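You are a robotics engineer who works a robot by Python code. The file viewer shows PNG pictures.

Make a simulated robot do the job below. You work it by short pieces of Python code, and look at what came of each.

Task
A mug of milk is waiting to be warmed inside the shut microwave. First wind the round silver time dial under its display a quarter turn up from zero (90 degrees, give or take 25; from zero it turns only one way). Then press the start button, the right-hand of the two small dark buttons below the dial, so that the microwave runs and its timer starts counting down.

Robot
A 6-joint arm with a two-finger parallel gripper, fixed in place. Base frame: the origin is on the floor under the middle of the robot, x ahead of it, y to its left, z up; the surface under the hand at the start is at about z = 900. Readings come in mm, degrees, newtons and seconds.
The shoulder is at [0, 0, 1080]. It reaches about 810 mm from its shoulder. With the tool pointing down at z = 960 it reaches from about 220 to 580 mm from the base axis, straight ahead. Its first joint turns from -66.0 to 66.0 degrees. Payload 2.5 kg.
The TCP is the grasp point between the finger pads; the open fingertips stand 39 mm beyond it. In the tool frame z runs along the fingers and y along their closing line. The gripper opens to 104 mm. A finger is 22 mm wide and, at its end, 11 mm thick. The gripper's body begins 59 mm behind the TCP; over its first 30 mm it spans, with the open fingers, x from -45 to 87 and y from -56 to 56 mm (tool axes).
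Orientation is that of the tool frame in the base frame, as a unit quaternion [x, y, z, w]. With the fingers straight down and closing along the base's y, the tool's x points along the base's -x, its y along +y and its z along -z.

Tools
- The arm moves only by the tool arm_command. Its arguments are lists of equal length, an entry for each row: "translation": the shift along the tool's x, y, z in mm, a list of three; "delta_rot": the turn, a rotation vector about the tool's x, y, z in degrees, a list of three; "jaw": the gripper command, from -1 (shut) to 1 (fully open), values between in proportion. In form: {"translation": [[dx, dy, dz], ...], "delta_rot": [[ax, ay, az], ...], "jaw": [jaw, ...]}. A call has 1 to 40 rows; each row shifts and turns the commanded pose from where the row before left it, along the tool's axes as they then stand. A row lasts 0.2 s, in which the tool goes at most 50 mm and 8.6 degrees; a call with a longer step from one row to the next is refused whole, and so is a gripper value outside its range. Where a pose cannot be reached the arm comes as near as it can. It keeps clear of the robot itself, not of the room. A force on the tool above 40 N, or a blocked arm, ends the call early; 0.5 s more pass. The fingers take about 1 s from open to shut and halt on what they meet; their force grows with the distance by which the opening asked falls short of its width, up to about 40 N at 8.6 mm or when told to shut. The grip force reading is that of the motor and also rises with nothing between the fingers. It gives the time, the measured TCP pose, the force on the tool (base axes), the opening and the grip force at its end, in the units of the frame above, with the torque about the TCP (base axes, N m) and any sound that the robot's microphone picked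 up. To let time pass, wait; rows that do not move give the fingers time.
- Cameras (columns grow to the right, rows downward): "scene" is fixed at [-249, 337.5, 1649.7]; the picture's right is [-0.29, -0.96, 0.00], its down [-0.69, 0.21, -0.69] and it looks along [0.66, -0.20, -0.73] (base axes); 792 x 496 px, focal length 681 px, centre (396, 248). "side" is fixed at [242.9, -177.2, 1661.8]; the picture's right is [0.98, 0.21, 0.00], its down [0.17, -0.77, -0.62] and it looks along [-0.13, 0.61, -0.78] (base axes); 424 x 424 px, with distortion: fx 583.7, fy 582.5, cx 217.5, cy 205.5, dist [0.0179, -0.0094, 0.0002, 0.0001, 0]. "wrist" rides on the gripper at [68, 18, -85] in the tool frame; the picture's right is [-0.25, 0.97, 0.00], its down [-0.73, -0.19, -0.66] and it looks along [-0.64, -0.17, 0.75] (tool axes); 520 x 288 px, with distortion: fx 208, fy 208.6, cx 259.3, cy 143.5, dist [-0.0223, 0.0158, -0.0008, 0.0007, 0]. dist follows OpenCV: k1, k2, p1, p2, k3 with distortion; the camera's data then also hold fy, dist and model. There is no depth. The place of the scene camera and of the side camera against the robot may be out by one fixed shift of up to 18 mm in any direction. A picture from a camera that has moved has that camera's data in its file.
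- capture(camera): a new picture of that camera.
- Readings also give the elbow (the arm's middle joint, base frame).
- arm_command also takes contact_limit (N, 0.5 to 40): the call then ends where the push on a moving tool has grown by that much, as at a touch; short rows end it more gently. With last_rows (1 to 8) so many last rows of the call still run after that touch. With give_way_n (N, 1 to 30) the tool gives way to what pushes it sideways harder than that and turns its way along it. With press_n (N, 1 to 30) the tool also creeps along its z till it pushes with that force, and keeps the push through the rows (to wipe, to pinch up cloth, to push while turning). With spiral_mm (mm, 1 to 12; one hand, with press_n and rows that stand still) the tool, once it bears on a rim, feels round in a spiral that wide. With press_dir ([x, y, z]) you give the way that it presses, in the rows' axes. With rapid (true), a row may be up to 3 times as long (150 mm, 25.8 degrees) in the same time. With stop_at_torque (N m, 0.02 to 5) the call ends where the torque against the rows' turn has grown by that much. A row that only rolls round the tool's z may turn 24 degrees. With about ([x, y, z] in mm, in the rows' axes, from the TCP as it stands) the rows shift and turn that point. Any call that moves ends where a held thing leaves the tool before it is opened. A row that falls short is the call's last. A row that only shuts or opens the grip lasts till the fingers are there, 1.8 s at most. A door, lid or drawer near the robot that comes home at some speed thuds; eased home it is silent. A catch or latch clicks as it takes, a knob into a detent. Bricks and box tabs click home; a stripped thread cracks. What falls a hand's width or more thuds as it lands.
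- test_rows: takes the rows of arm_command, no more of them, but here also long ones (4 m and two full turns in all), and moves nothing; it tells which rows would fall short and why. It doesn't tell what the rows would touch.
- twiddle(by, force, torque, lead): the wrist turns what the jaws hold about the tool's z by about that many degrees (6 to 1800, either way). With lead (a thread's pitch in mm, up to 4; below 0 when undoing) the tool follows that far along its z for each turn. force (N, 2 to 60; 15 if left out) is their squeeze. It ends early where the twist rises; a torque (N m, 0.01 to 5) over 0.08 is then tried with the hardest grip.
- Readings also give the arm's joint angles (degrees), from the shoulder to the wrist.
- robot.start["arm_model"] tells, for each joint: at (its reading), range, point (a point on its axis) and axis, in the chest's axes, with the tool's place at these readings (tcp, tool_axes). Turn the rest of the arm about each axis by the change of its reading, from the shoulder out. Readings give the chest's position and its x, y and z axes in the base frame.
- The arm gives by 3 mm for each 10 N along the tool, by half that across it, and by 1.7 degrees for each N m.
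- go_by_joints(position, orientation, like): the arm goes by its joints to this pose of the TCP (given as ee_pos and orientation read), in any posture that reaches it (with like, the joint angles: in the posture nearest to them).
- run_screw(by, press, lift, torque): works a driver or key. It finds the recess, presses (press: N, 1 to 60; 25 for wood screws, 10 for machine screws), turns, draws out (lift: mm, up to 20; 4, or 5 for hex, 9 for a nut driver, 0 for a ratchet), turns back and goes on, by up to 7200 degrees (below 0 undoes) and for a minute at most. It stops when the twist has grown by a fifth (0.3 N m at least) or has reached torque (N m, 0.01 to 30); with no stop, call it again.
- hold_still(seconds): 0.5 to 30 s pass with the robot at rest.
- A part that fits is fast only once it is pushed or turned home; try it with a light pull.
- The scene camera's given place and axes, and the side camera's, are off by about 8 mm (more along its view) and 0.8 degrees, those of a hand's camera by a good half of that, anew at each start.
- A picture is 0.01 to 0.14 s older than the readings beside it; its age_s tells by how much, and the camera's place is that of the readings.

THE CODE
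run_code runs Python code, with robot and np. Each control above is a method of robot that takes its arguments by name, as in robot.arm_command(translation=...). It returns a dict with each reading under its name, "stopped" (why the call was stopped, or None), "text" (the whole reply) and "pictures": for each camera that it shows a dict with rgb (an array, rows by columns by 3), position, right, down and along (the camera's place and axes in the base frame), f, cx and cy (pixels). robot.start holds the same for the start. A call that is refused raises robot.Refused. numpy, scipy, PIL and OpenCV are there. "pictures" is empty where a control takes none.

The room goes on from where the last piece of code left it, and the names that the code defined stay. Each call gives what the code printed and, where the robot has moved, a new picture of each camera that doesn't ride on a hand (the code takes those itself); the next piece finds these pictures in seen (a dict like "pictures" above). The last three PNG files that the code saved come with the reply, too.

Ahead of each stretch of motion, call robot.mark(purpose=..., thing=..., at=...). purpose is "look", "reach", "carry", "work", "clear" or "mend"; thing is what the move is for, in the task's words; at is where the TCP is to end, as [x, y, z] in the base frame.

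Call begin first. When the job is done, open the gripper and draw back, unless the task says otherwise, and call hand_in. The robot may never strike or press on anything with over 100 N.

Request:
begin()

```text
The code runs in /workdir/runs/start0.
clock: 0.0
ee_pos: [221.6, 278.5, 1263.1]
orientation: [0.001, 1.0, 0.001, 0.0]
force: [-0.4, -1.1, -0.6]
wrist_torque: [0.01, 0.02, 0.0]
opening: 104.1
finger_force: 0.1
joint angles: [-51.5, 11.8, 0.0, 68.2, -43.4, 124.3, 8.1]
elbow: [56.9, 72.8, 1395.2]
chest position: [-0.1, -0.4, 1079.6]
chest axes: [[1.0, -0.0004, 0.0], [0.0004, 1.0, 0.0], [0.0, 0.0, 1.0]]
at 0 s; pictures: scene, side
```

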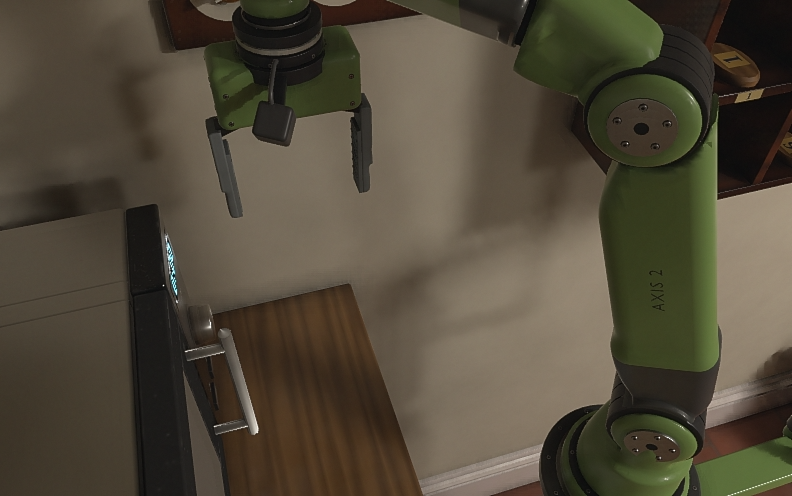

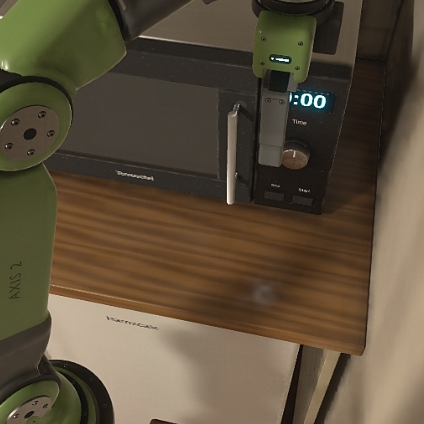

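```python
import numpy as np, cv2
from PIL import Image
s=robot.start
for k,v in s.items():
    if k not in('pictures',): print(k, v)
for c,p in s['pictures'].items():
    print(c,{k:v for k,v in p.items() if k!='rgb'})
w=robot.capture(camera='wrist')
print(w['text'])
pw=w['pictures']['wrist']
print({k:v for k,v in pw.items() if k!='rgb'})
def up(img,box,sc,name):
    im=Image.fromarray(img).crop(box)
    im=im.resize((im.width*sc,im.height*sc),Image.BICUBIC); im.save(name)
up(pw['rgb'],(0,0,520,288),3,'w0.png')
up(s['pictures']['side']['rgb'],(210,70,360,230),6,'side0.png')
up(s['pictures']['scene']['rgb'],(110,190,290,450),4,'scene0.png')
```

```text
stopped None
text clock: 0.0
ee_pos: [221.6, 278.5, 1263.1]
orientation: [0.001, 1.0, 0.001, 0.0]
force: [-0.4, -1.1, -0.6]
wrist_torque: [0.01, 0.02, 0.0]
opening: 104.1
finger_force: 0.1
joint angles: [-51.5, 11.8, 0.0, 68.2, -43.4, 124.3, 8.1]
elbow: [56.9, 72.8, 1395.2]
chest position: [-0.1, -0.4, 1079.6]
chest axes: [[1.0, -0.0004, 0.0], [0.0004, 1.0, 0.0], [0.0, 0.0, 1.0]]
clock 0.0
ee_pos [221.6, 278.5, 1263.1]
orientation [0.001, 1.0, 0.001, 0.0]
force [-0.4, -1.1, -0.6]
wrist_torque [0.01, 0.02, 0.0]
opening 104.1
finger_force 0.1
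joint angles [-51.5, 11.8, 0.0, 68.2, -43.4, 124.3, 8.1]
elbow [56.9, 72.8, 1395.2]
chest position [-0.1, -0.4, 1079.6]
chest axes [[1.0, -0.0004, 0.0], [0.0004, 1.0, 0.0], [0.0, 0.0, 1.0]]
arm_model {'at': [-51.54, 11.82, 0.0, 68.19, -43.39, 124.31, 8.15], 'range': [[-64.0, 64.0], [-84.0, 118.0], [0.0, 0.0], [2.0, 147.0], [-164.0, 164.0], [-164.0, 164.0], [-172.0, 172.0]], 'point': [[0.0, 0.0, -115.0], [0.0, 0.0, 0.0], [12.6, 15.9, 96.9], [58.7, 73.9, 317.4], [108.7, 136.8, 359.3], [221.2, 278.4, 391.2], [221.2, 278.5, 327.2]], 'axis': [[0.0, 0.0, -1.0], [-0.783, 0.622, 0.0], [0.0, 0.0, 0.0], [-0.783, 0.622, 0.0], [0.6126, 0.7711, 0.1734], [-0.1222, 0.8579, -0.4991], [0.0, 0.0013, -1.0]], 'slides': [False, False, False, False, False, False, False], 'tcp': [221.2, 278.7, 182.7], 'tool_axes': [[-1.0, 0.0006, 0.0], [0.0006, 1.0, 0.0013], [0.0, 0.0013, -1.0]]}
scene {'position': array([-249. ,  337.5, 1649.7]), 'right': array([-0.2928, -0.9562,  0.    ]), 'down': array([-0.6936,  0.2124, -0.6884]), 'along': array([ 0.6582, -0.2015, -0.7253]), 'f': 681.4, 'cx': 396.0, 'cy': 248.0, 'age_s': 0.07}
wrist {'position': array([ 152. ,  295.4, 1347.9]), 'right': array([ 2.537e-01,  9.673e-01, -4.000e-04]), 'down': array([ 0.7291, -0.191 ,  0.6573]), 'along': array([ 0.6357, -0.1669, -0.7537]), 'f': 208.0, 'cx': 259.3, 'cy': 143.5, 'fy': 208.6, 'dist': array([-0.0223,  0.0158, -0.0008,  0.0007,  0.    ]), 'model': 'radial', 'age_s': 0.046}
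side {'position': array([ 242.9, -177.2, 1661.8]), 'right': array([0.9771, 0.213 , 0.    ]), 'down': array([ 0.1668, -0.765 , -0.622 ]), 'along': array([-0.1325,  0.6078, -0.783 ]), 'f': 583.7, 'cx': 217.5, 'cy': 205.5, 'fy': 582.5, 'dist': array([ 0.0179, -0.0094,  0.0002,  0.0001,  0.    ]), 'model': 'radial', 'age_s': 0.086}
taken
{'position': array([ 152. ,  295.4, 1347.9]), 'right': array([ 2.537e-01,  9.673e-01, -4.000e-04]), 'down': array([ 0.7291, -0.191 ,  0.6573]), 'along': array([ 0.6357, -0.1669, -0.7537]), 'f': 208.0, 'cx': 259.3, 'cy': 143.5, 'fy': 208.6, 'dist': array([-0.0223,  0.0158, -0.0008,  0.0007,  0.    ]), 'model': 'radial', 'age_s': 0.046}
at 0 s; pictures: w0.png, side0.png, scene0.png
```

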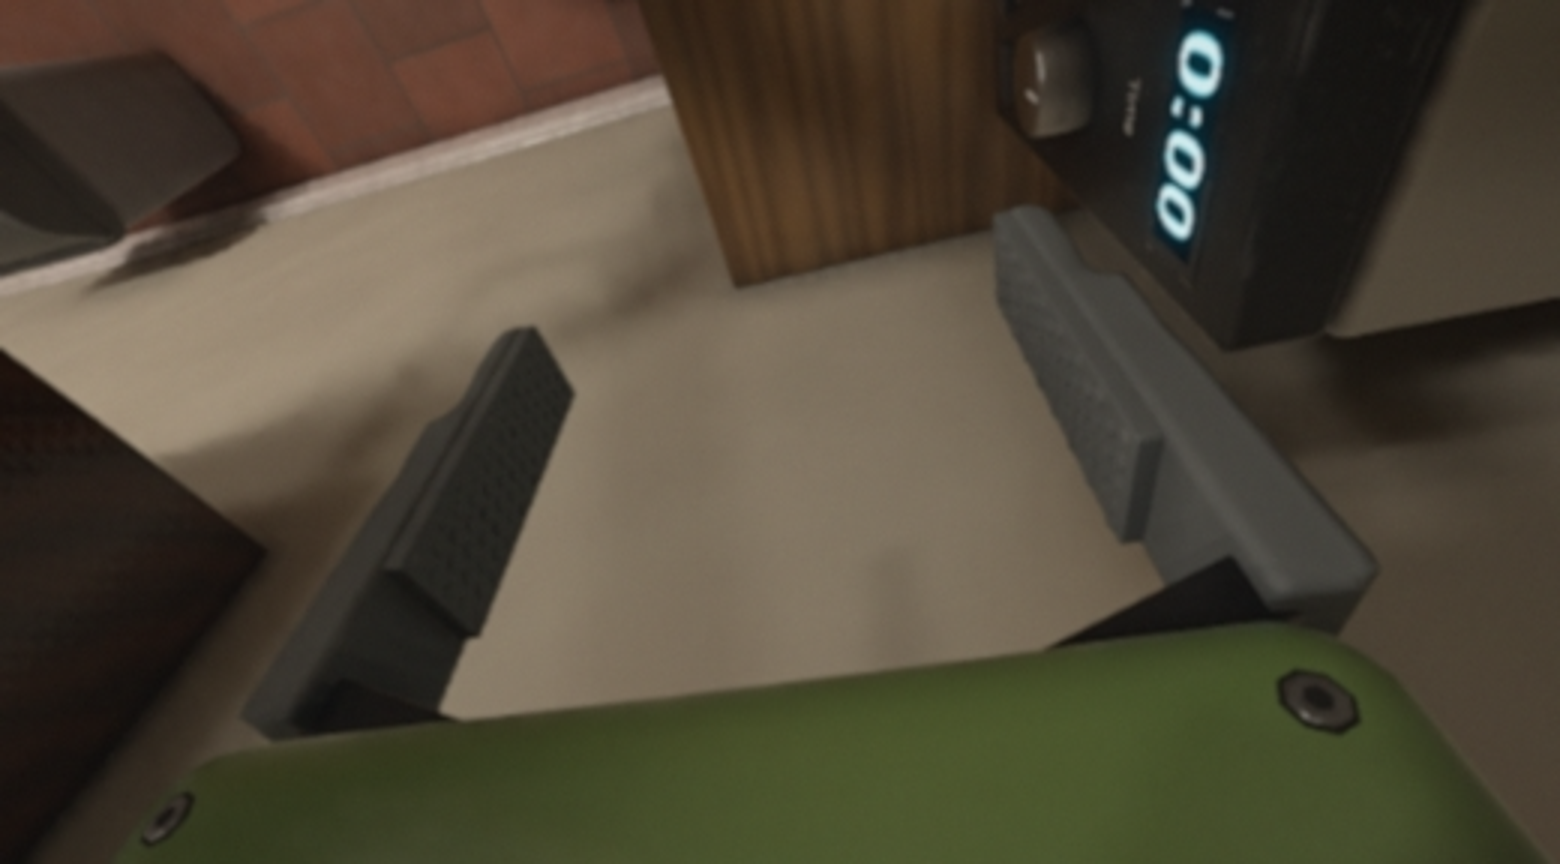

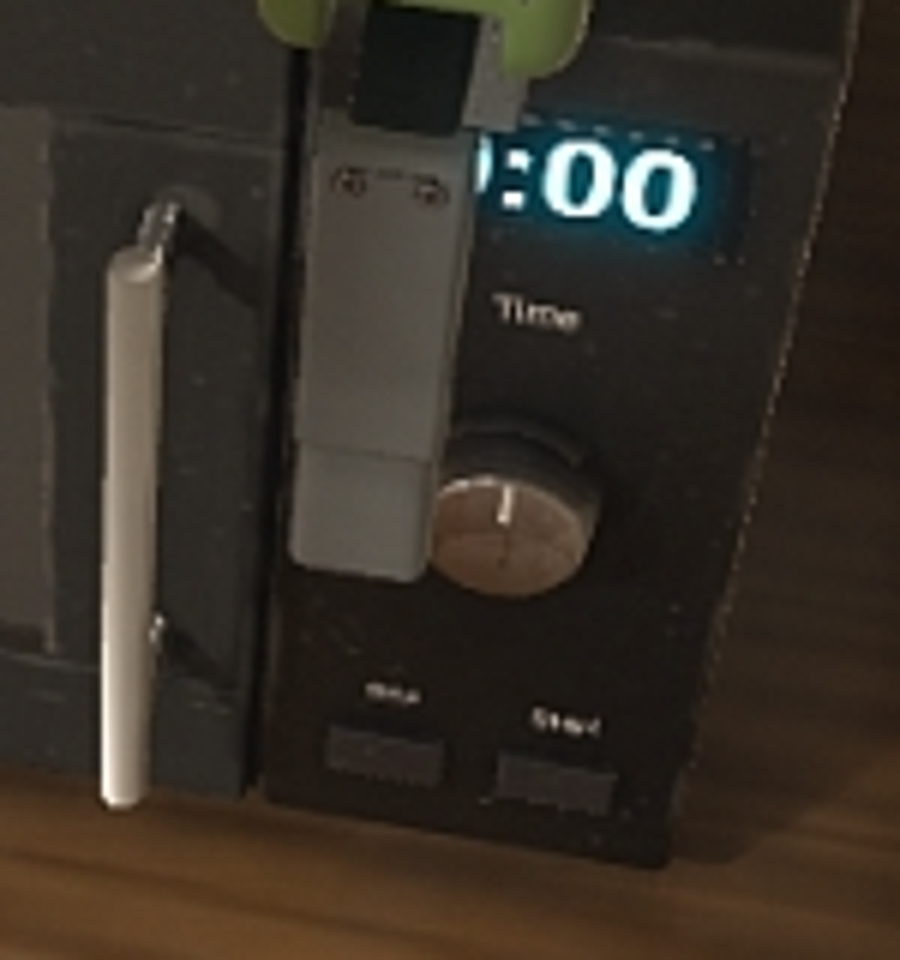

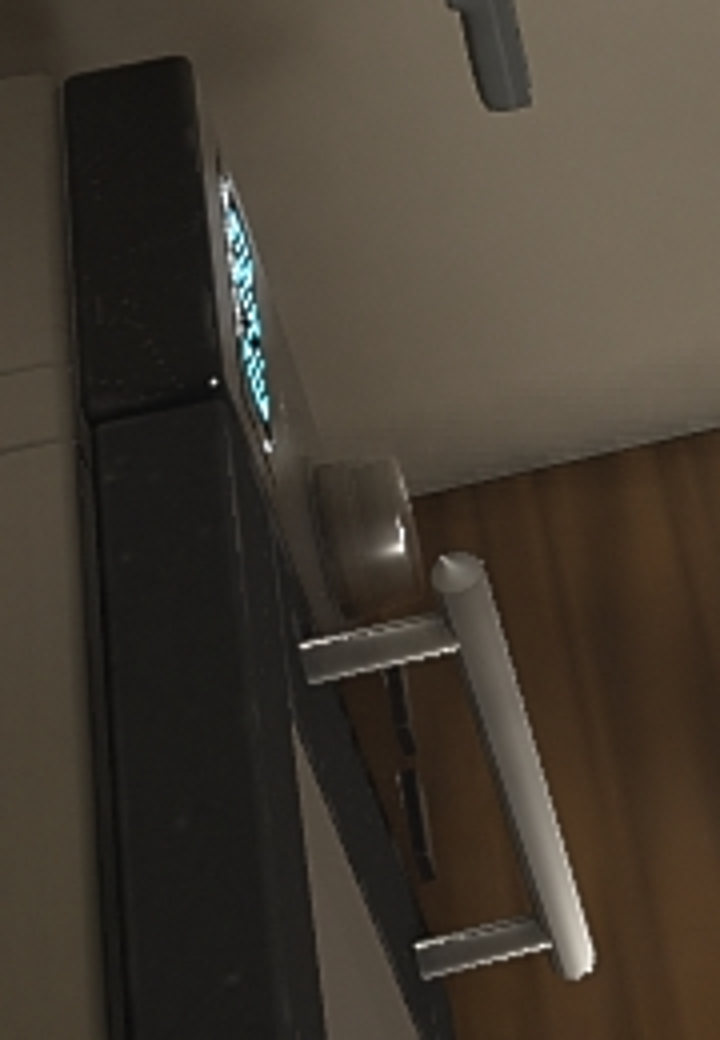

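```python
from scipy.spatial.transform import Rotation as Rot
def Kd(p):
    K=np.array([[p['f'],0,p['cx']],[0,p.get('fy',p['f']),p['cy']],[0,0,1.]])
    return K,np.array(p.get('dist',np.zeros(5)),float)
def Rm(p): return np.array([p['right'],p['down'],p['along']])
def ray(p,uv):
    K,d=Kd(p)
    n=cv2.undistortPoints(np.array([[uv]],float),K,d)[0,0]
    v=Rm(p).T@np.array([n[0],n[1],1]); return np.array(p['position'],float),v/np.linalg.norm(v)
def proj(p,X):
    K,d=Kd(p); X=np.atleast_2d(np.array(X,float))
    c=(X-p['position'])@Rm(p).T
    return cv2.projectPoints(c,np.zeros(3),np.zeros(3),K,d)[0][:,0]
def tri(obs):
    A=np.zeros((3,3));b=np.zeros(3);rs=[ray(p,uv) for p,uv in obs]
    for o,v in rs:
        M=np.eye(3)-np.outer(v,v);A+=M;b+=M@o
    X=np.linalg.solve(A,b)
    return X,[round(float(np.linalg.norm(np.cross(X-o,v))),1) for o,v in rs]
def hit(p,uv,ax,val):
    o,v=ray(p,uv); return o+v*(val-o[ax])/v[ax]
sc=s['pictures']['scene'];sd=s['pictures']['side']
S=lambda x,y:(sd,(210+x/6-.5,70+y/6-.5))
C=lambda x,y:(sc,(110+x/4-.5,190+y/4-.5))
W=lambda x,y:(pw,(x/3-.5,y/3-.5))
np.set_printoptions(precision=1,suppress=True)
for n,o in dict(mark=[S(507,503),C(402,548),W(1040,67)],htop=[S(135,265),C(458,572)],hbot=[S(120,797),C(575,965)],
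  colon=[S(515,177),C(248,335),W(1187,110)],corner=[S(848,62),C(192,62),W(1225,348)],
  start=[S(556,785),C(402,710)],stop=[S(385,756),C(418,822)],
  tablecorner=[(sd,(364,346)),(sc,(350,284)),W(738,287)]).items():
    print(n,*tri(o))
R0=Rot.from_quat(s['orientation']).as_matrix();p0=np.array(s['ee_pos'])
for sy in(-1,1):
  for sx in (-1,1):
    X=p0+R0@np.array([11*sx,sy*52,39]); X2=p0+R0@np.array([11*sx,sy*63,39])
    print(X,proj(sd,[X,X2]).ravel(),proj(sc,[X,X2]).ravel(),proj(pw,[X,X2]).ravel())
up(sc['rgb'],(190,90,390,230),6,'scene1.png')
up(sd['rgb'],(0,0,424,424),3,'side1.png')
```

```text
mark [ 227.8  391.5 1068.8] [4.0, 6.8, 9.9]
htop [ 144.6  375.5 1150.4] [4.3, 4.3]
hbot [145.3 375.6 969.1] [5.4, 5.4]
colon [ 223.8  406.4 1157.6] [5.6, 10.8, 11.7]
corner [ 284.9  409.2 1194.3] [4.3, 8.2, 11.2]
start [252.7 413.7 955.9] [4.7, 4.7]
stop [208.8 412.2 959.5] [6.0, 6.0]
tablecorner [367.9 209.5 912.8] [4.0, 7.1, 3.8]
[ 232.5  226.6 1224. ] [292.6 167.7 291.1 175.6] [359.3 180.2 370.5 178. ] [198.  130.7 184.8 133.6]
[ 210.5  226.6 1224. ] [271.1 164.2 269.3 172.1] [365.3 195.1 376.7 192.8] [183.9 105.9 169.7 109.4]
[ 232.7  330.6 1224.2] [305.4 100.1 306.6  93.7] [250.  201.6 238.  204. ] [340.9  99.7 358.   96. ]
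[ 210.7  330.6 1224.2] [285.9  97.3 287.3  91. ] [253.6 217.5 241.3 220. ] [340.8  68.1 359.8  63.5]
at 0 s; pictures: scene1.png, side1.png
```

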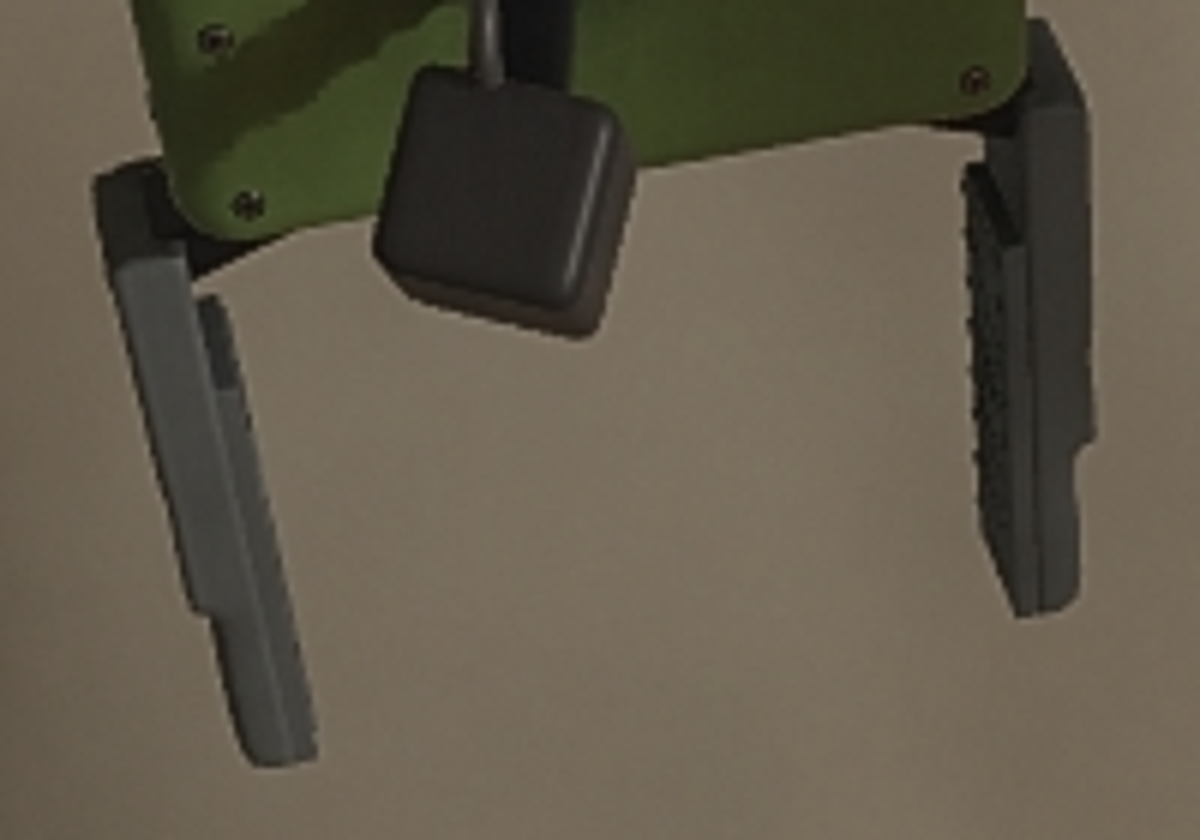

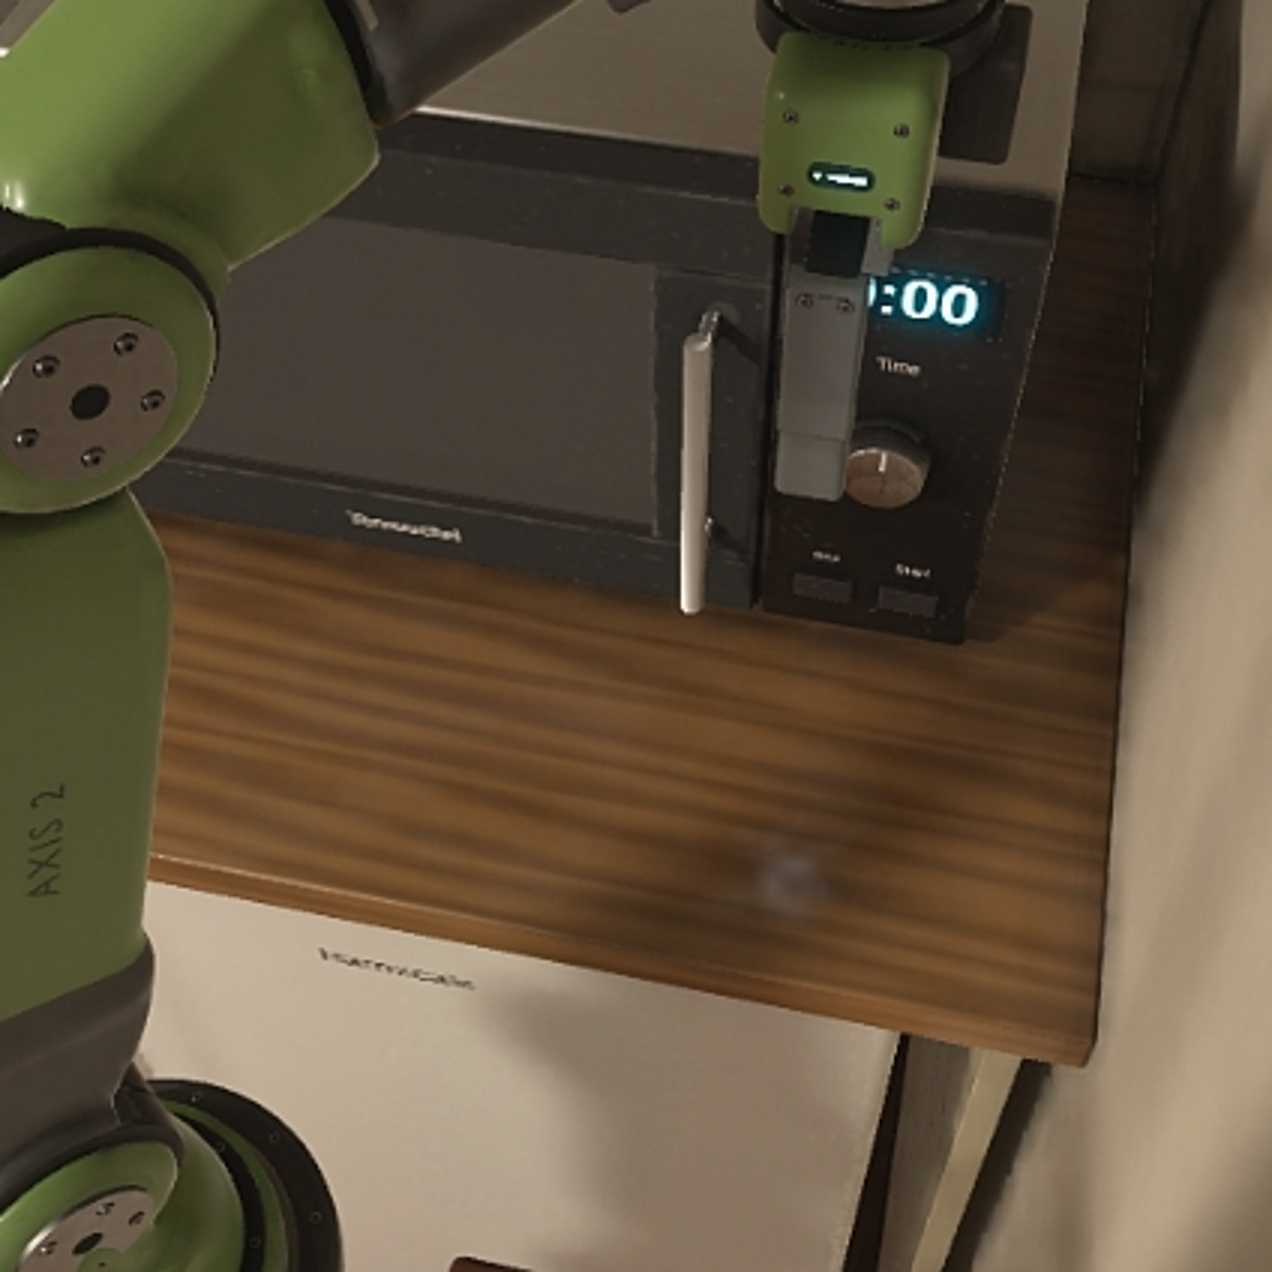

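```python
from scipy.optimize import least_squares
def adj(p,d,Rt=None):
    # d: shift(3), rotvec deg(3); in tool axes if Rt is given
    q=dict(p); B=np.eye(3) if Rt is None else Rt
    q['position']=np.array(p['position'])+B@d[:3]
    Q=Rot.from_rotvec(B@np.radians(d[3:])).as_matrix()
    for k in('right','down','along'): q[k]=Q@np.array(p[k])
    return q
T0=lambda *v:p0+R0@np.array(v,float)
C1=lambda x,y:(sc,(190+x/6-.5,90+y/6-.5))
# observations: (camera name, picture, uv, Rtool)
def O(t,Rt=None):
    p,uv=t
    n='scene' if p['f']>650 else 'side' if p['f']>500 else 'wrist'
    return (n,p,np.array(uv,float),Rt if n=='wrist' else None)
known=[(T0(10.5,-62,38),O(S(291,568))),(T0(-10.5,-62,38),O(S(426,585))),
 (T0(10.5,52,39),O(C1(318,757))),(T0(10.5,-52,39),O(C1(1017,617))),(T0(-10.5,-52,39),O(C1(982,535))),
 (T0(-10.5,-52,39),O(W(574,393),R0)),(T0(10.5,-52,39),O(W(533,326),R0)),
 (T0(-10.5,52,39),O(W(997,300),R0)),(T0(10.5,52,39),O(W(995,215),R0))]
free=dict(mark=[S(507,503),C(402,548),W(1040,67)],htop=[S(135,265),C(458,572)],hbot=[S(120,797),C(575,965)],
  colon=[S(515,177),C(248,335),W(1187,110)],corner=[S(848,62),C(192,62),W(1225,348)],
  start=[S(556,785),C(402,710)],stop=[S(385,756),C(418,822)],
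  tablecorner=[(sd,(364.5,346)),(sc,(350,284)),W(738,287)])
free={k:[O(t,R0) for t in v] for k,v in free.items()}
def BA(known,free,zs={'tablecorner':900}):
    names=list(free); idx={'scene':0,'side':6,'wrist':12}
    X0=[tri([(o[1],o[2]) for o in free[n]])[0] for n in names]
    def res(x):
        r=[]
        for n,sp,sr in(('scene',11,.7),('side',11,.7),('wrist',4,.4)):
            d=x[idx[n]:idx[n]+6]; r+=list(d[:3]/sp)+list(d[3:]/sr)
        def e(X,o): return proj(adj(o[1],x[idx[o[0]]:idx[o[0]]+6],o[3]),X)[0]-o[2]
        for X,o in known: r+=list(e(X,o)/1.0)
        for i,n in enumerate(names):
            X=x[18+3*i:21+3*i]
            for o in free[n]: r+=list(e(X,o)/1.0)
            if n in zs: r.append((X[2]-zs[n])/4)
        return np.array(r)
    f=least_squares(res,np.r_[np.zeros(18),np.ravel(X0)],loss='soft_l1')
    sg=np.sqrt(np.diag(np.linalg.inv(f.jac.T@f.jac)))
    for i,n in enumerate(names): print(n,f.x[18+3*i:21+3*i],sg[18+3*i:21+3*i])
    print('cams',f.x[:18].reshape(3,6)); print('res',f.fun[18:])
    return {n:f.x[i:i+6] for n,i in idx.items()},{n:f.x[18+3*i:21+3*i] for i,n in enumerate(names)}
cal,P=BA(known,free)
sdc=adj(sd,cal['side'])
for n,t in dict(dialc=S(510,535),dialr=S(592,540),dialtop=S(515,472),dialbot=S(505,598)).items(): print(n,hit(sdc,t[1],1,P['mark'][1]))
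for n,t in dict(a=S(498,757),b=S(617,775),c=S(610,815),d=S(495,797),pb=S(668,868),pl=S(268,800)).items(): print(n,hit(sdc,t[1],1,P['start'][1]))
print('table edge',[hit(sdc,uv,2,900) for uv in((51,284.5),(200,314.5),(364.5,346),(384,62))])
print('mw bottom',[hit(sdc,uv,2,912) for uv in((54,169),(150,186),(250,202),(321,214.5))])
```

```text
mark [ 233.1  390.8 1058.5] [2.4 2.  4.5]
htop [ 155.5  369.4 1140.2] [1.7 1.5 2.4]
hbot [155.3 370.1 959.2] [2.5 2.2 4.2]
colon [ 230.9  405.8 1148.3] [1.7 2.  3.1]
corner [ 292.5  409.  1185.1] [1.9 1.5 2.2]
start [261.8 408.  945.4] [2.9 2.5 4.5]
stop [218.6 406.8 949.1] [3.  2.5 4.8]
tablecorner [376.5 208.5 900.9] [3.2 2.5 3.7]
cams [[ 12.  -10.   -9.1  -0.1   0.4   0.3]
 [  9.1  11.8 -13.6  -0.5  -0.1  -0.2]
 [  0.4   5.4  -0.6  -0.1  -0.2   0. ]]
res [ 0.8 -0.5 -0.3  0.1  0.9 -0.2 -0.5  0.6 -0.3 -0.4  0.3  0.4  0.  -0.5
  0.   0.5 -0.4 -0.8 -4.8  2.  -1.5 -0.9 -0.1  0.  -0.1  0.1 -0.1 -0.1
  0.1 -0.   0.   0.   0.6 -0.7  2.7  1.2  0.5  0.4 -0.4  0.6 -0.4 -0.5
  0.  -0.1  0.  -0.   0.   0.   0.7 -0.7  0.5  0.4  0.   0.1 -0.2  0.2
 -0.2  0.3  0.2]
dialc [ 240.9  390.8 1053.5]
dialr [ 259.4  390.8 1056.1]
dialtop [ 239.9  390.8 1074.2]
dialbot [ 242.   390.8 1032. ]
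a [246.1 408.  952.8]
b [276.4 408.  953.4]
c [276.7 408.  936.9]
d [246.9 408.  936.5]
pb [294.  408.  919.1]
pl [188.2 408.  919.7]
table edge [array([-79.1, 210.2, 900. ]), array([146.1, 208.2, 900. ]), array([376.6, 209.1, 900. ]), array([379.1, 833.4, 900. ])]
mw bottom [array([-153.9,  415.1,  912. ]), array([ 14.1, 413. , 912. ]), array([180.7, 414.3, 912. ]), array([294.8, 412.9, 912. ])]
at 0 s; pictures: none, as the robot has not moved
```

```python
am=s['arm_model']; chest=np.array([0,0,1080.])
AX=[np.array(a,float) for a in am['axis']];PT=[np.array(a,float) for a in am['point']];Q0=np.array(am['at'])
def fk(q):
    R=np.eye(3);t=np.zeros(3);pts=[]
    for i in range(7):
        pts.append(R@PT[i]+t+chest)
        if i==2: continue
        Ri=Rot.from_rotvec(AX[i]/np.linalg.norm(AX[i])*np.radians(q[i]-Q0[i])).as_matrix()
        t=t+R@(PT[i]-Ri@PT[i]);R=R@Ri
    return R@np.array(am['tcp'])+t+chest,R@np.array(am['tool_axes']).T,pts
def ik(p,R,q):
    ii=[0,1,3,4,5,6]
    def r(x):
        qq=np.zeros(7);qq[ii]=x;a,b,_=fk(qq)
        return np.r_[a-p,300*Rot.from_matrix(b@R.T).as_rotvec()]
    f=least_squares(r,np.array(q)[ii]);qq=np.zeros(7);qq[ii]=f.x;return qq,np.abs(f.fun).max()
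def ori(roll,pitch=0,yaw=0):
    # tool z along +y, pitched down by pitch; roll 0 = camera up, + = clockwise seen from the hand
    B=np.array([[0,0,1],[1,0,0],[0,1,0.]]).T
    return Rot.from_euler('z',yaw,degrees=True).as_matrix()@Rot.from_euler('x',-pitch,degrees=True).as_matrix()@B@Rot.from_euler('z',roll,degrees=True).as_matrix()
def rows(p,R,poses,jaws):
    tr=[];dr=[]
    for (pn,Rn) in poses:
        tr.append((R.T@(pn-p)).tolist());dr.append(np.degrees(Rot.from_matrix(R.T@Rn).as_rotvec()).tolist());p,R=pn,Rn
    return dict(translation=tr,delta_rot=dr,jaw=[float(j) for j in jaws])
def pose(r): return np.array(r['ee_pos'],float),Rot.from_quat(r['orientation']).as_matrix()
jaw=lambda mm:mm/52-1
N=16
pre=np.array([241,312,1055.])
path=[];jw=[]
for i in range(1,N+1):
    u=i/N;e=0.5*u+0.5*(3*u*u-2*u**3)
    ctrl=np.array([236,270,1100.])
    p=(1-e)**2*p0+2*e*(1-e)*ctrl+e*e*pre
    path.append((p,ori(-90,90*(1-e))));jw.append(jaw(104+(66-104)*min(1,u*1.5)))
q=Q0.copy()
for p,R in path:
    q,er=ik(p,R,q);print(p,q,round(er,1),fk(q)[2][3],fk(q)[2][5])
for nm,p,R in [('grip',[241,366,1055],ori(-90)),('mid',[241,366,1055],ori(-45)),('turned',[241,366,1055],ori(0)),('back',[241,335,1055],ori(0)),('btn20',[261,370,950],ori(0,20)),('btn30',[261,370,958],ori(0,30))]:
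    q,er=ik(np.array(p,float),R,q);print(nm,q,round(er,1),fk(q)[2][3],fk(q)[2][5])
r1=rows(p0,R0,path,jw)
print(robot.test_rows(**r1)['text'])
```

```text
[ 222.6  277.9 1251.2] [-50.1   9.5   0.   73.8 -36.2 115.4  11.9] 0.0 [  52.5   62.7 1400.9] [ 222.7  265.8 1459.4]
[ 224.   277.4 1236.5] [-48.2   6.9   0.   80.6 -28.1 105.1  15. ] 0.0 [  44.7   49.9 1404.3] [ 224.   250.  1443.2]
[ 225.4  277.1 1219.8] [-45.8   4.3   0.   88.  -19.4  94.1  16.5] 0.0 [  36.5   37.5 1407. ] [ 225.4  231.6 1423.3]
[ 227.1  277.1 1201.7] [-43.    2.1   0.   95.7  -9.8  83.2  15.7] 0.0 [  28.6   26.7 1408.8] [ 227.1  211.7 1399.7]
[ 228.7  277.6 1183.1] [-39.9   0.3   0.  103.3   1.   72.7  12. ] 0.0 [  22.4   18.7 1409.8] [ 228.7  191.1 1372.8]
[ 230.4  278.7 1164.4] [-36.6  -0.6   0.  110.7  13.5  63.6   4.5] 0.0 [  19.2   14.3 1410.3] [ 230.4  170.9 1342.9]
[ 232.1  280.3 1146.4] [-33.2  -0.4   0.  117.7  28.2  56.8  -7.3] 0.0 [  20.8   13.6 1410.2] [ 232.1  152.  1310.8]
[ 233.7  282.6 1129.5] [-30.1   1.    0.  124.   44.3  53.5 -23.4] 0.0 [  28.6   16.6 1409.5] [ 233.6  135.2 1276.9]
[ 235.1  285.5 1114. ] [-27.3   3.8   0.  129.5  59.5  54.6 -41.8] 0.0 [  43.6   22.5 1407.5] [ 235.1  121.2 1242.4]
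[ 236.4  289.  1100.2] [-25.1   7.9   0.  133.9  71.4  59.5 -59.7] 0.0 [  65.5   30.7 1403.1] [ 236.4  110.5 1208. ]
[ 237.6  292.9 1088.3] [-23.5  13.    0.  137.1  79.   67.3 -75.6] 0.0 [  92.6   40.2 1395.4] [ 237.6  103.1 1174.7]
[ 238.6  297.  1078.2] [-22.6  18.7   0.  139.3  82.6  76.3 -89. ] 0.0 [ 121.8   50.6 1383.7] [ 238.6   99.  1143.5]
[ 239.4  301.2 1069.9] [ -22.2   24.5    0.   140.4   83.5   85.7 -100.2] 0.0 [ 149.8   61.2 1368.9] [ 239.4   97.7 1115.3]
[ 240.1  305.3 1063.4] [ -22.3   29.8    0.   140.6   82.5   94.5 -109.4] 0.0 [ 173.8   71.5 1352.6] [ 240.1   98.6 1090.8]
[ 240.6  309.  1058.5] [ -22.8   34.4    0.   140.4   80.6  102.1 -116.9] 0.0 [ 192.6   80.8 1336.9] [ 240.6  100.8 1070.5]
[ 241.  312. 1055.] [ -23.3   37.9    0.   139.8   78.6  108.2 -122.5] 0.0 [ 205.9   88.5 1323.7] [ 241.   103.5 1055. ]
grip [ -33.2   38.9    0.   134.2   90.2  104.2 -116.9] 0.0 [ 191.1  125.  1319.8] [ 241.   157.5 1055. ]
mid [-33.2  38.9   0.  134.2  90.2 104.2 -71.9] 0.0 [ 191.1  125.  1319.8] [ 241.   157.5 1055. ]
turned [-33.2  38.9   0.  134.2  90.2 104.2 -26.9] 0.0 [ 191.1  125.  1319.8] [ 241.   157.5 1055. ]
back [-27.7  38.2   0.  137.7  83.7 106.8 -30.3] 0.0 [ 199.7  104.9 1322.4] [ 241.   126.5 1055. ]
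btn20 [-33.7  46.6   0.  127.5  99.3  78.9 -17. ] 0.0 [ 215.   143.4 1287. ] [ 261.   174.1 1021.3]
btn30 [-36.   39.4   0.  126.6 101.4  61.5  -2.3] 0.0 [ 186.6  135.5 1317.6] [ 261.   189.4 1062.3]
every row is in reach
at 0 s; pictures: scene, side
```

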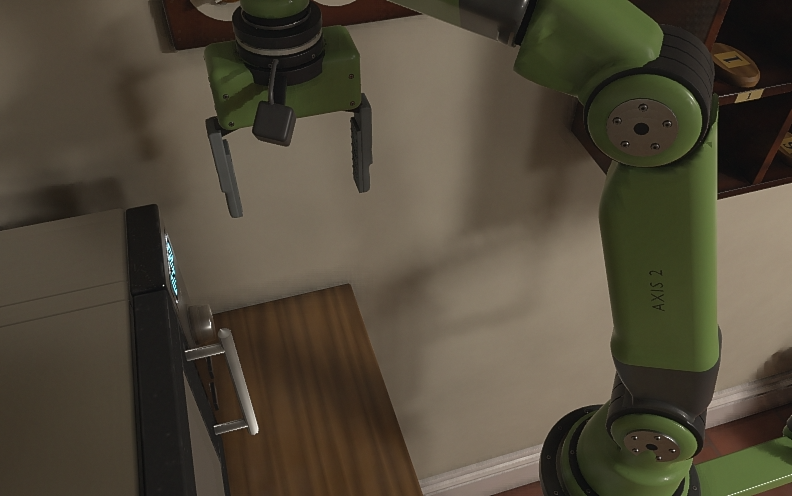

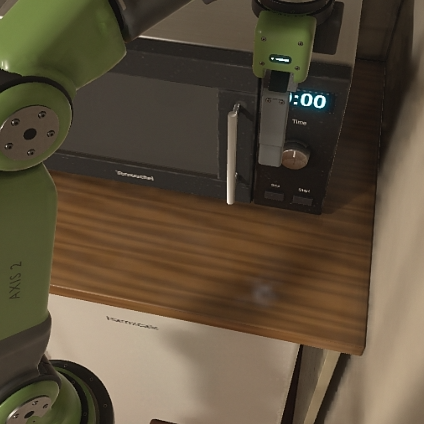

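```python
robot.mark(purpose='reach',thing='time dial',at=[241,366,1055])
r=robot.arm_command(**r1)
print(r['text'])
w1=robot.capture(camera='wrist')['pictures']['wrist']
sd1=robot.capture(camera='side')['pictures']['side'];sc1=robot.capture(camera='scene')['pictures']['scene']
p1,R1=pose(r)
up(w1['rgb'],(0,0,520,288),3,'w1.png')
up(sd1['rgb'],(210,70,360,270),6,'side1.png')
up(sc1['rgb'],(150,230,350,430),6,'scene1.png')
```

```text
clock: 3.6
ee_pos: [239.7, 313.7, 1055.0]
orientation: [0.001, 0.708, 0.706, 0.0]
force: [1.0, 0.4, -0.2]
wrist_torque: [0.04, 0.0, -0.04]
opening: 66.2
finger_force: 0.0
joint angles: [-23.5, 37.8, 0.0, 140.0, 79.0, 108.2, -122.5]
elbow: [203.9, 86.5, 1326.5]
joints allow a turn about the tool's z of: [290.0, -50.0]
chest position: [-0.1, -0.4, 1079.6]
chest axes: [[1.0, 0.0, 0.0], [0.0, 1.0, 0.0], [0.0, 0.0, 1.0]]
at 4 s; pictures: scene, side, w1.png, side1.png, scene1.png
```

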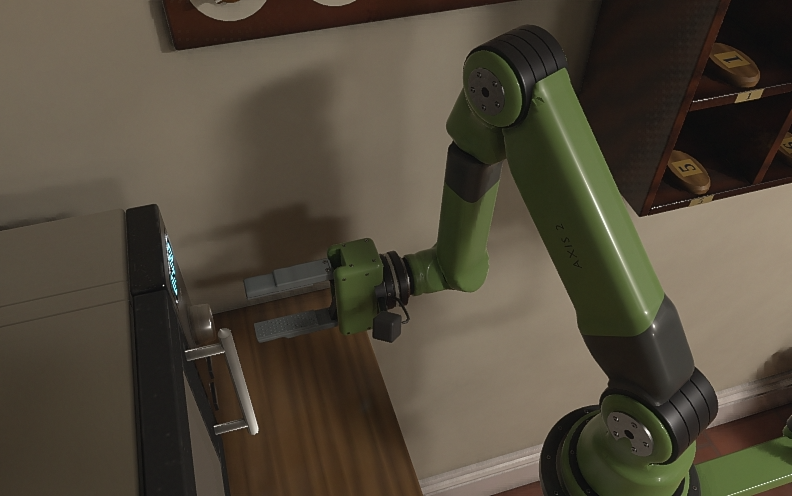

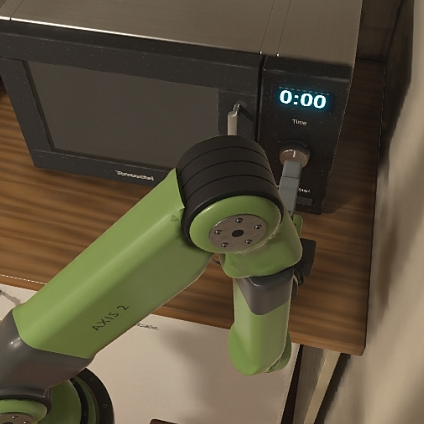

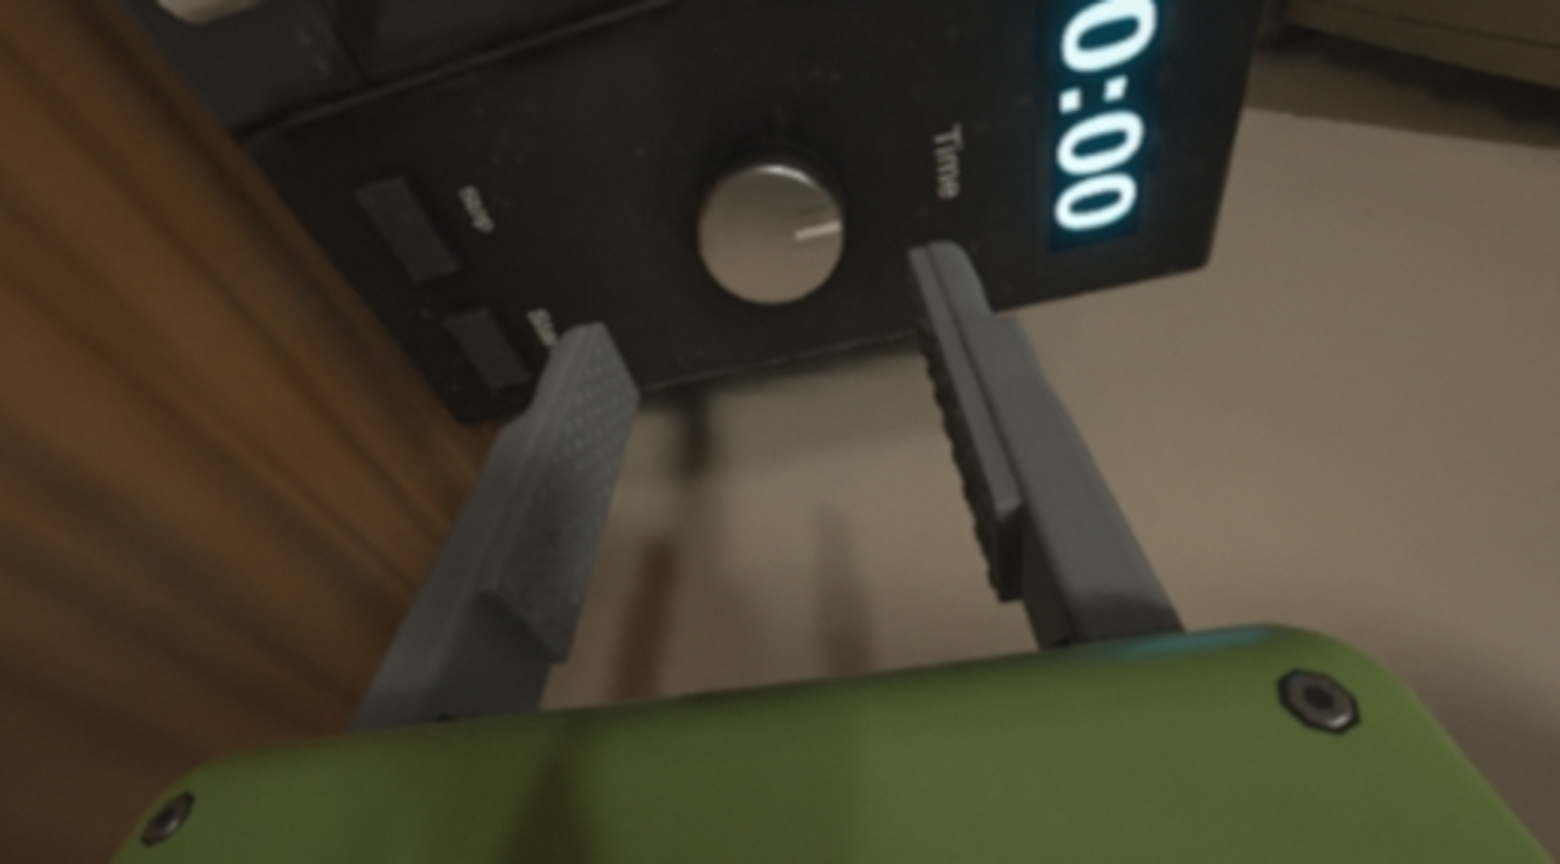

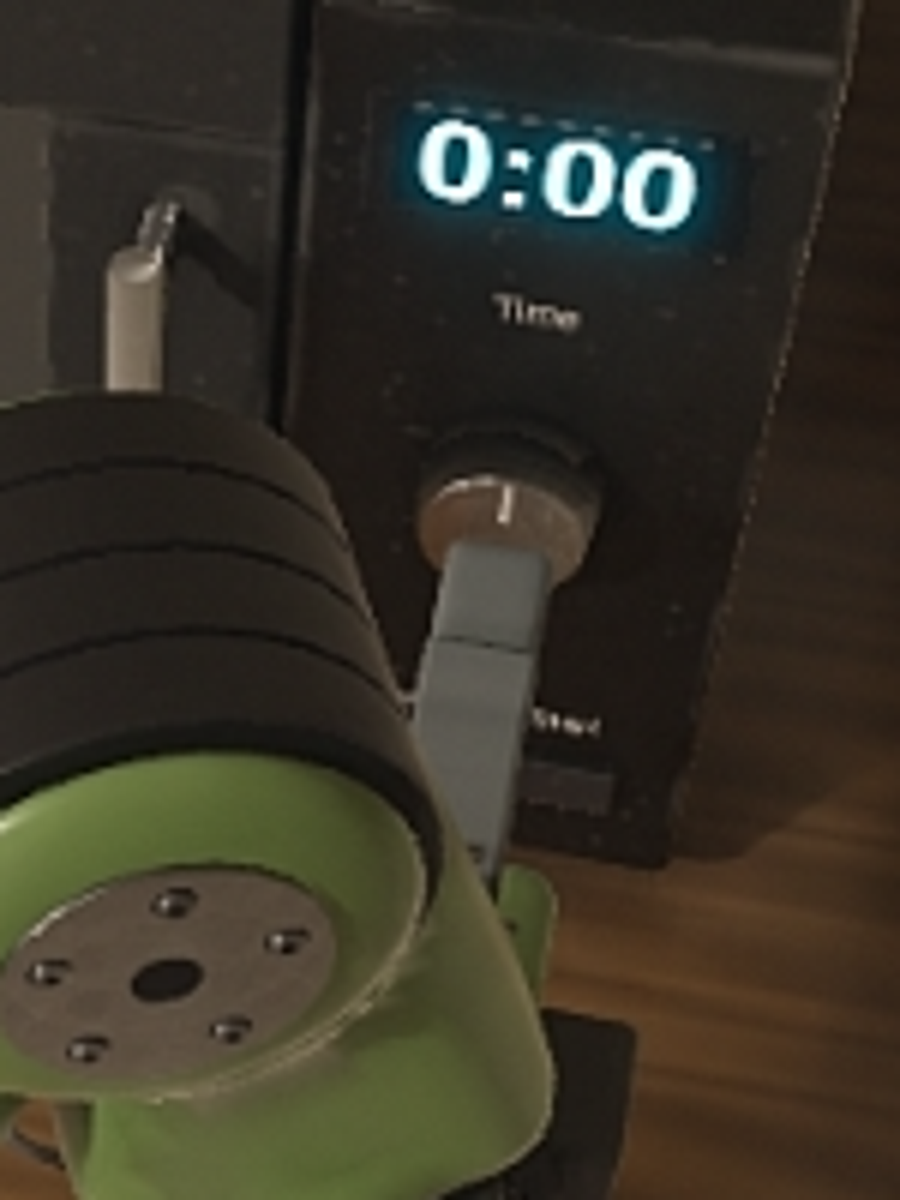

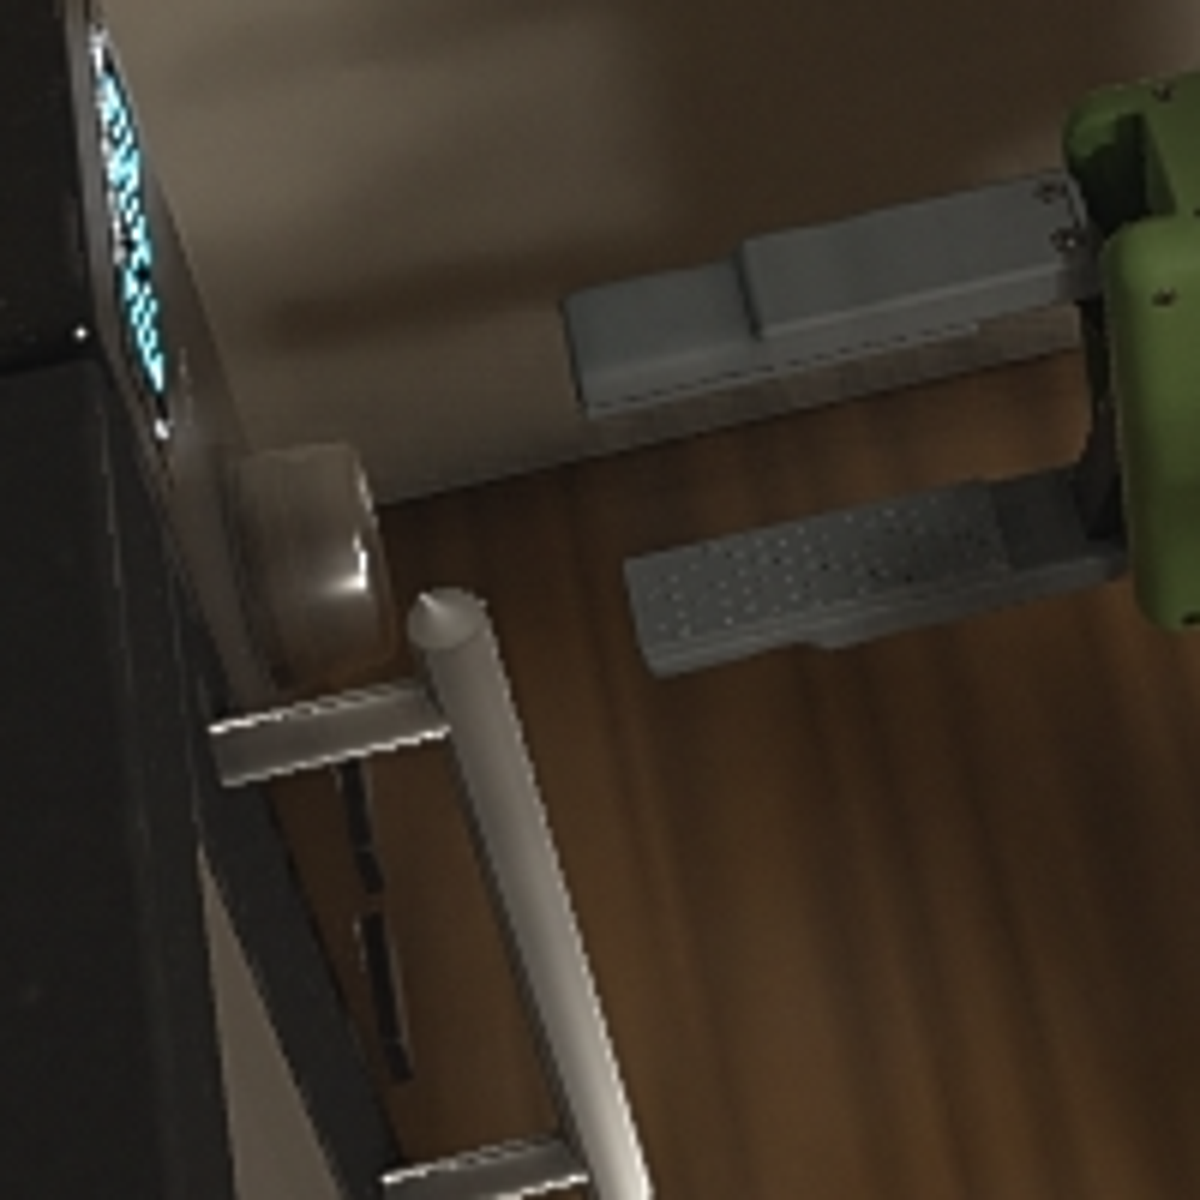

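```python
T1=lambda *v:p1+R1@np.array(v,float)
W1=lambda x,y:O((w1,(x/3-.5,y/3-.5)),R1)
C2=lambda x,y:O((sc1,(150+x/6-.5,230+y/6-.5)))
So=lambda x,y:O(S(x,y)); Wo=lambda x,y:O(W(x,y),R0); Co=lambda x,y:O(C(x,y))
h=33.1
known2=known+[(T1(-10.5,-h,39),W1(640,394)),(T1(10.5,-h,39),W1(603,323)),(T1(10.5,h,39),W1(908,252)),
 (T1(-10.5,-h,39),C2(624,562)),(T1(10.5,-h,39),C2(645,650)),(T1(10.5,h,39),C2(588,417)),
 (T1(0,h+10,38),So(500,543))]
free2=dict(mark_in=[So(505,522),W1(796,236)],htop=free['htop'],hbot=free['hbot'],
 dial=[So(505,535),W1(771,234),C2(372,553)],
 colon_up=[So(518,163),W1(1115,90),Wo(1195,113)],colon_lo=[So(513,198),W1(1070,99),Wo(1179,106)],
 zero3=[So(659,190),W1(1096,202),Wo(1177,212)],zero2=[So(579,178),W1(1100,143),Wo(1184,160)],
 time=[So(538,314),W1(946,162),Wo(1131,108)],
 corner=free['corner']+[W1(1209,266)],pb=[So(668,868),W1(462,425)],
 start=[So(555,788),W1(484,350),Co(402,710)],stop=[So(384,759),W1(405,231),Co(418,822)],
 tablecorner=free['tablecorner'])
cal,P=BA(known2,free2)
w1c=adj(w1,cal['wrist'],R1);scc=adj(sc1,cal['scene']);sdc=adj(sd1,cal['side'])
for uv in[(699,232),(843,232),(771,164),(771,304)]: print(hit(w1c,(uv[0]/3-.5,uv[1]/3-.5),1,P['dial'][1]))
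for uv in[(443,320),(478,312),(525,382),(494,389)]: print('btn',hit(w1c,(uv[0]/3-.5,uv[1]/3-.5),1,P['start'][1]))
def overlay(p,curves,box,scl,name,gain=1.0):
    im=Image.fromarray(np.clip(255*(p['rgb']/255.)**(1/gain),0,255).astype(np.uint8)).crop(box);im=np.array(im.resize((im.width*scl,im.height*scl),Image.BICUBIC))
    for c in curves:
        uv=(proj(p,c)+.5-np.array(box[:2]))*scl
        for a in uv: cv2.circle(im,(int(a[0]),int(a[1])),1,(255,0,0),-1)
    Image.fromarray(im).save(name)
a=np.linspace(0,2*np.pi,40)
circ=lambda c,rr:c+rr*np.c_[np.cos(a),0*a,np.sin(a)]
cv=[circ(P['dial'],21),circ(P['dial']+[0,20,0],21)]
overlay(w1c,cv,(200,20,320,130),8,'o1.png',1.5);overlay(scc,cv,(170,285,240,360),12,'o2.png',1.5);overlay(sdc,cv,(265,125,325,185),14,'o3.png',1.5)
```

```text
mark_in [ 240.5  387.7 1065.1] [1.2 2.2 0.9]
htop [ 156.5  374.1 1138.9] [1.3 1.6 2. ]
hbot [155.3 378.3 956.6] [1.7 1.9 3. ]
dial [ 240.1  392.6 1057.6] [1.  1.5 1.2]
colon_up [ 231.3  406.2 1152.8] [1.1 0.8 1. ]
colon_lo [ 231.2  407.  1142. ] [0.9 0.9 0.9]
zero3 [ 261.3  406.6 1150.3] [1.  0.9 0.9]
zero2 [ 244.6  406.5 1150.3] [0.9 0.9 0.9]
time [ 239.7  407.9 1109.4] [1.  1.2 0.9]
corner [ 293.   409.1 1186.9] [1.2 1.1 1.1]
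pb [294.7 418.1 915. ] [2.3 3.8 3.5]
start [263.4 415.6 944.6] [1.8 2.1 2.4]
stop [218.9 415.  946.5] [1.4 2.3 2.2]
tablecorner [374.2 214.2 900.8] [2.5 2.3 2.9]
cams [[  5.2 -13.4  -1.2   1.    0.5  -0. ]
 [  6.5  11.6 -25.1   0.3  -0.   -0.6]
 [  1.3   3.8  -0.   -0.8  -0.2   0.2]]
res [ 0.6 -0.3 -0.2  0.2  3.4  0.4 -0.2 -0.4 -0.1 -1.2  1.   2.7  0.8  2.
  0.8  1.8  0.4  0.7 -0.2 -5.6 -0.2 -6.4 -4.1 -7.9 -0.8  0.9 -1.4  0.7
 -2.5  2.8 -0.2 -1.2  0.3  0.2  0.  -0.2 -0.1  0.1 -0.1 -0.1 -0.4  0.3
 -0.3 -0.2 -0.1 -0.7 -0.8 -0.1  0.2 -1.1 -0.1  0.  -0.4 -1.1 -0.1  1.8
 -0.1  0.3 -0.1 -0.4  0.1  0.6  0.2  0.1 -0.1 -0.5 -0.1  0.3  0.1  0.4
 -0.1 -0.5  0.1  0.4 -0.4  0.5  0.1  0.2  0.4  0.  -0.2  0.2  3.3 -0.2
  0.8  1.6 -0.8 -0.8 -0.  -0.  -0.   0.   0.9 -0.5 -1.  -0.6  0.2 -0.7
  0.6 -0.8  0.2  0.2  0.8  1.  -0.4  0.3 -0.  -0.3  0.8 -0.   0.2]
[ 234.6  392.6 1039.3]
[ 245.1  392.6 1077.4]
[ 222.5  392.6 1063.1]
[ 261.3  392.6 1052.4]
btn [249.7 415.6 938.4]
btn [250.1 415.6 951.8]
btn [280.9 415.6 952. ]
btn [280.7 415.6 939.1]
at 4 s; pictures: o1.png, o2.png, o3.png
```

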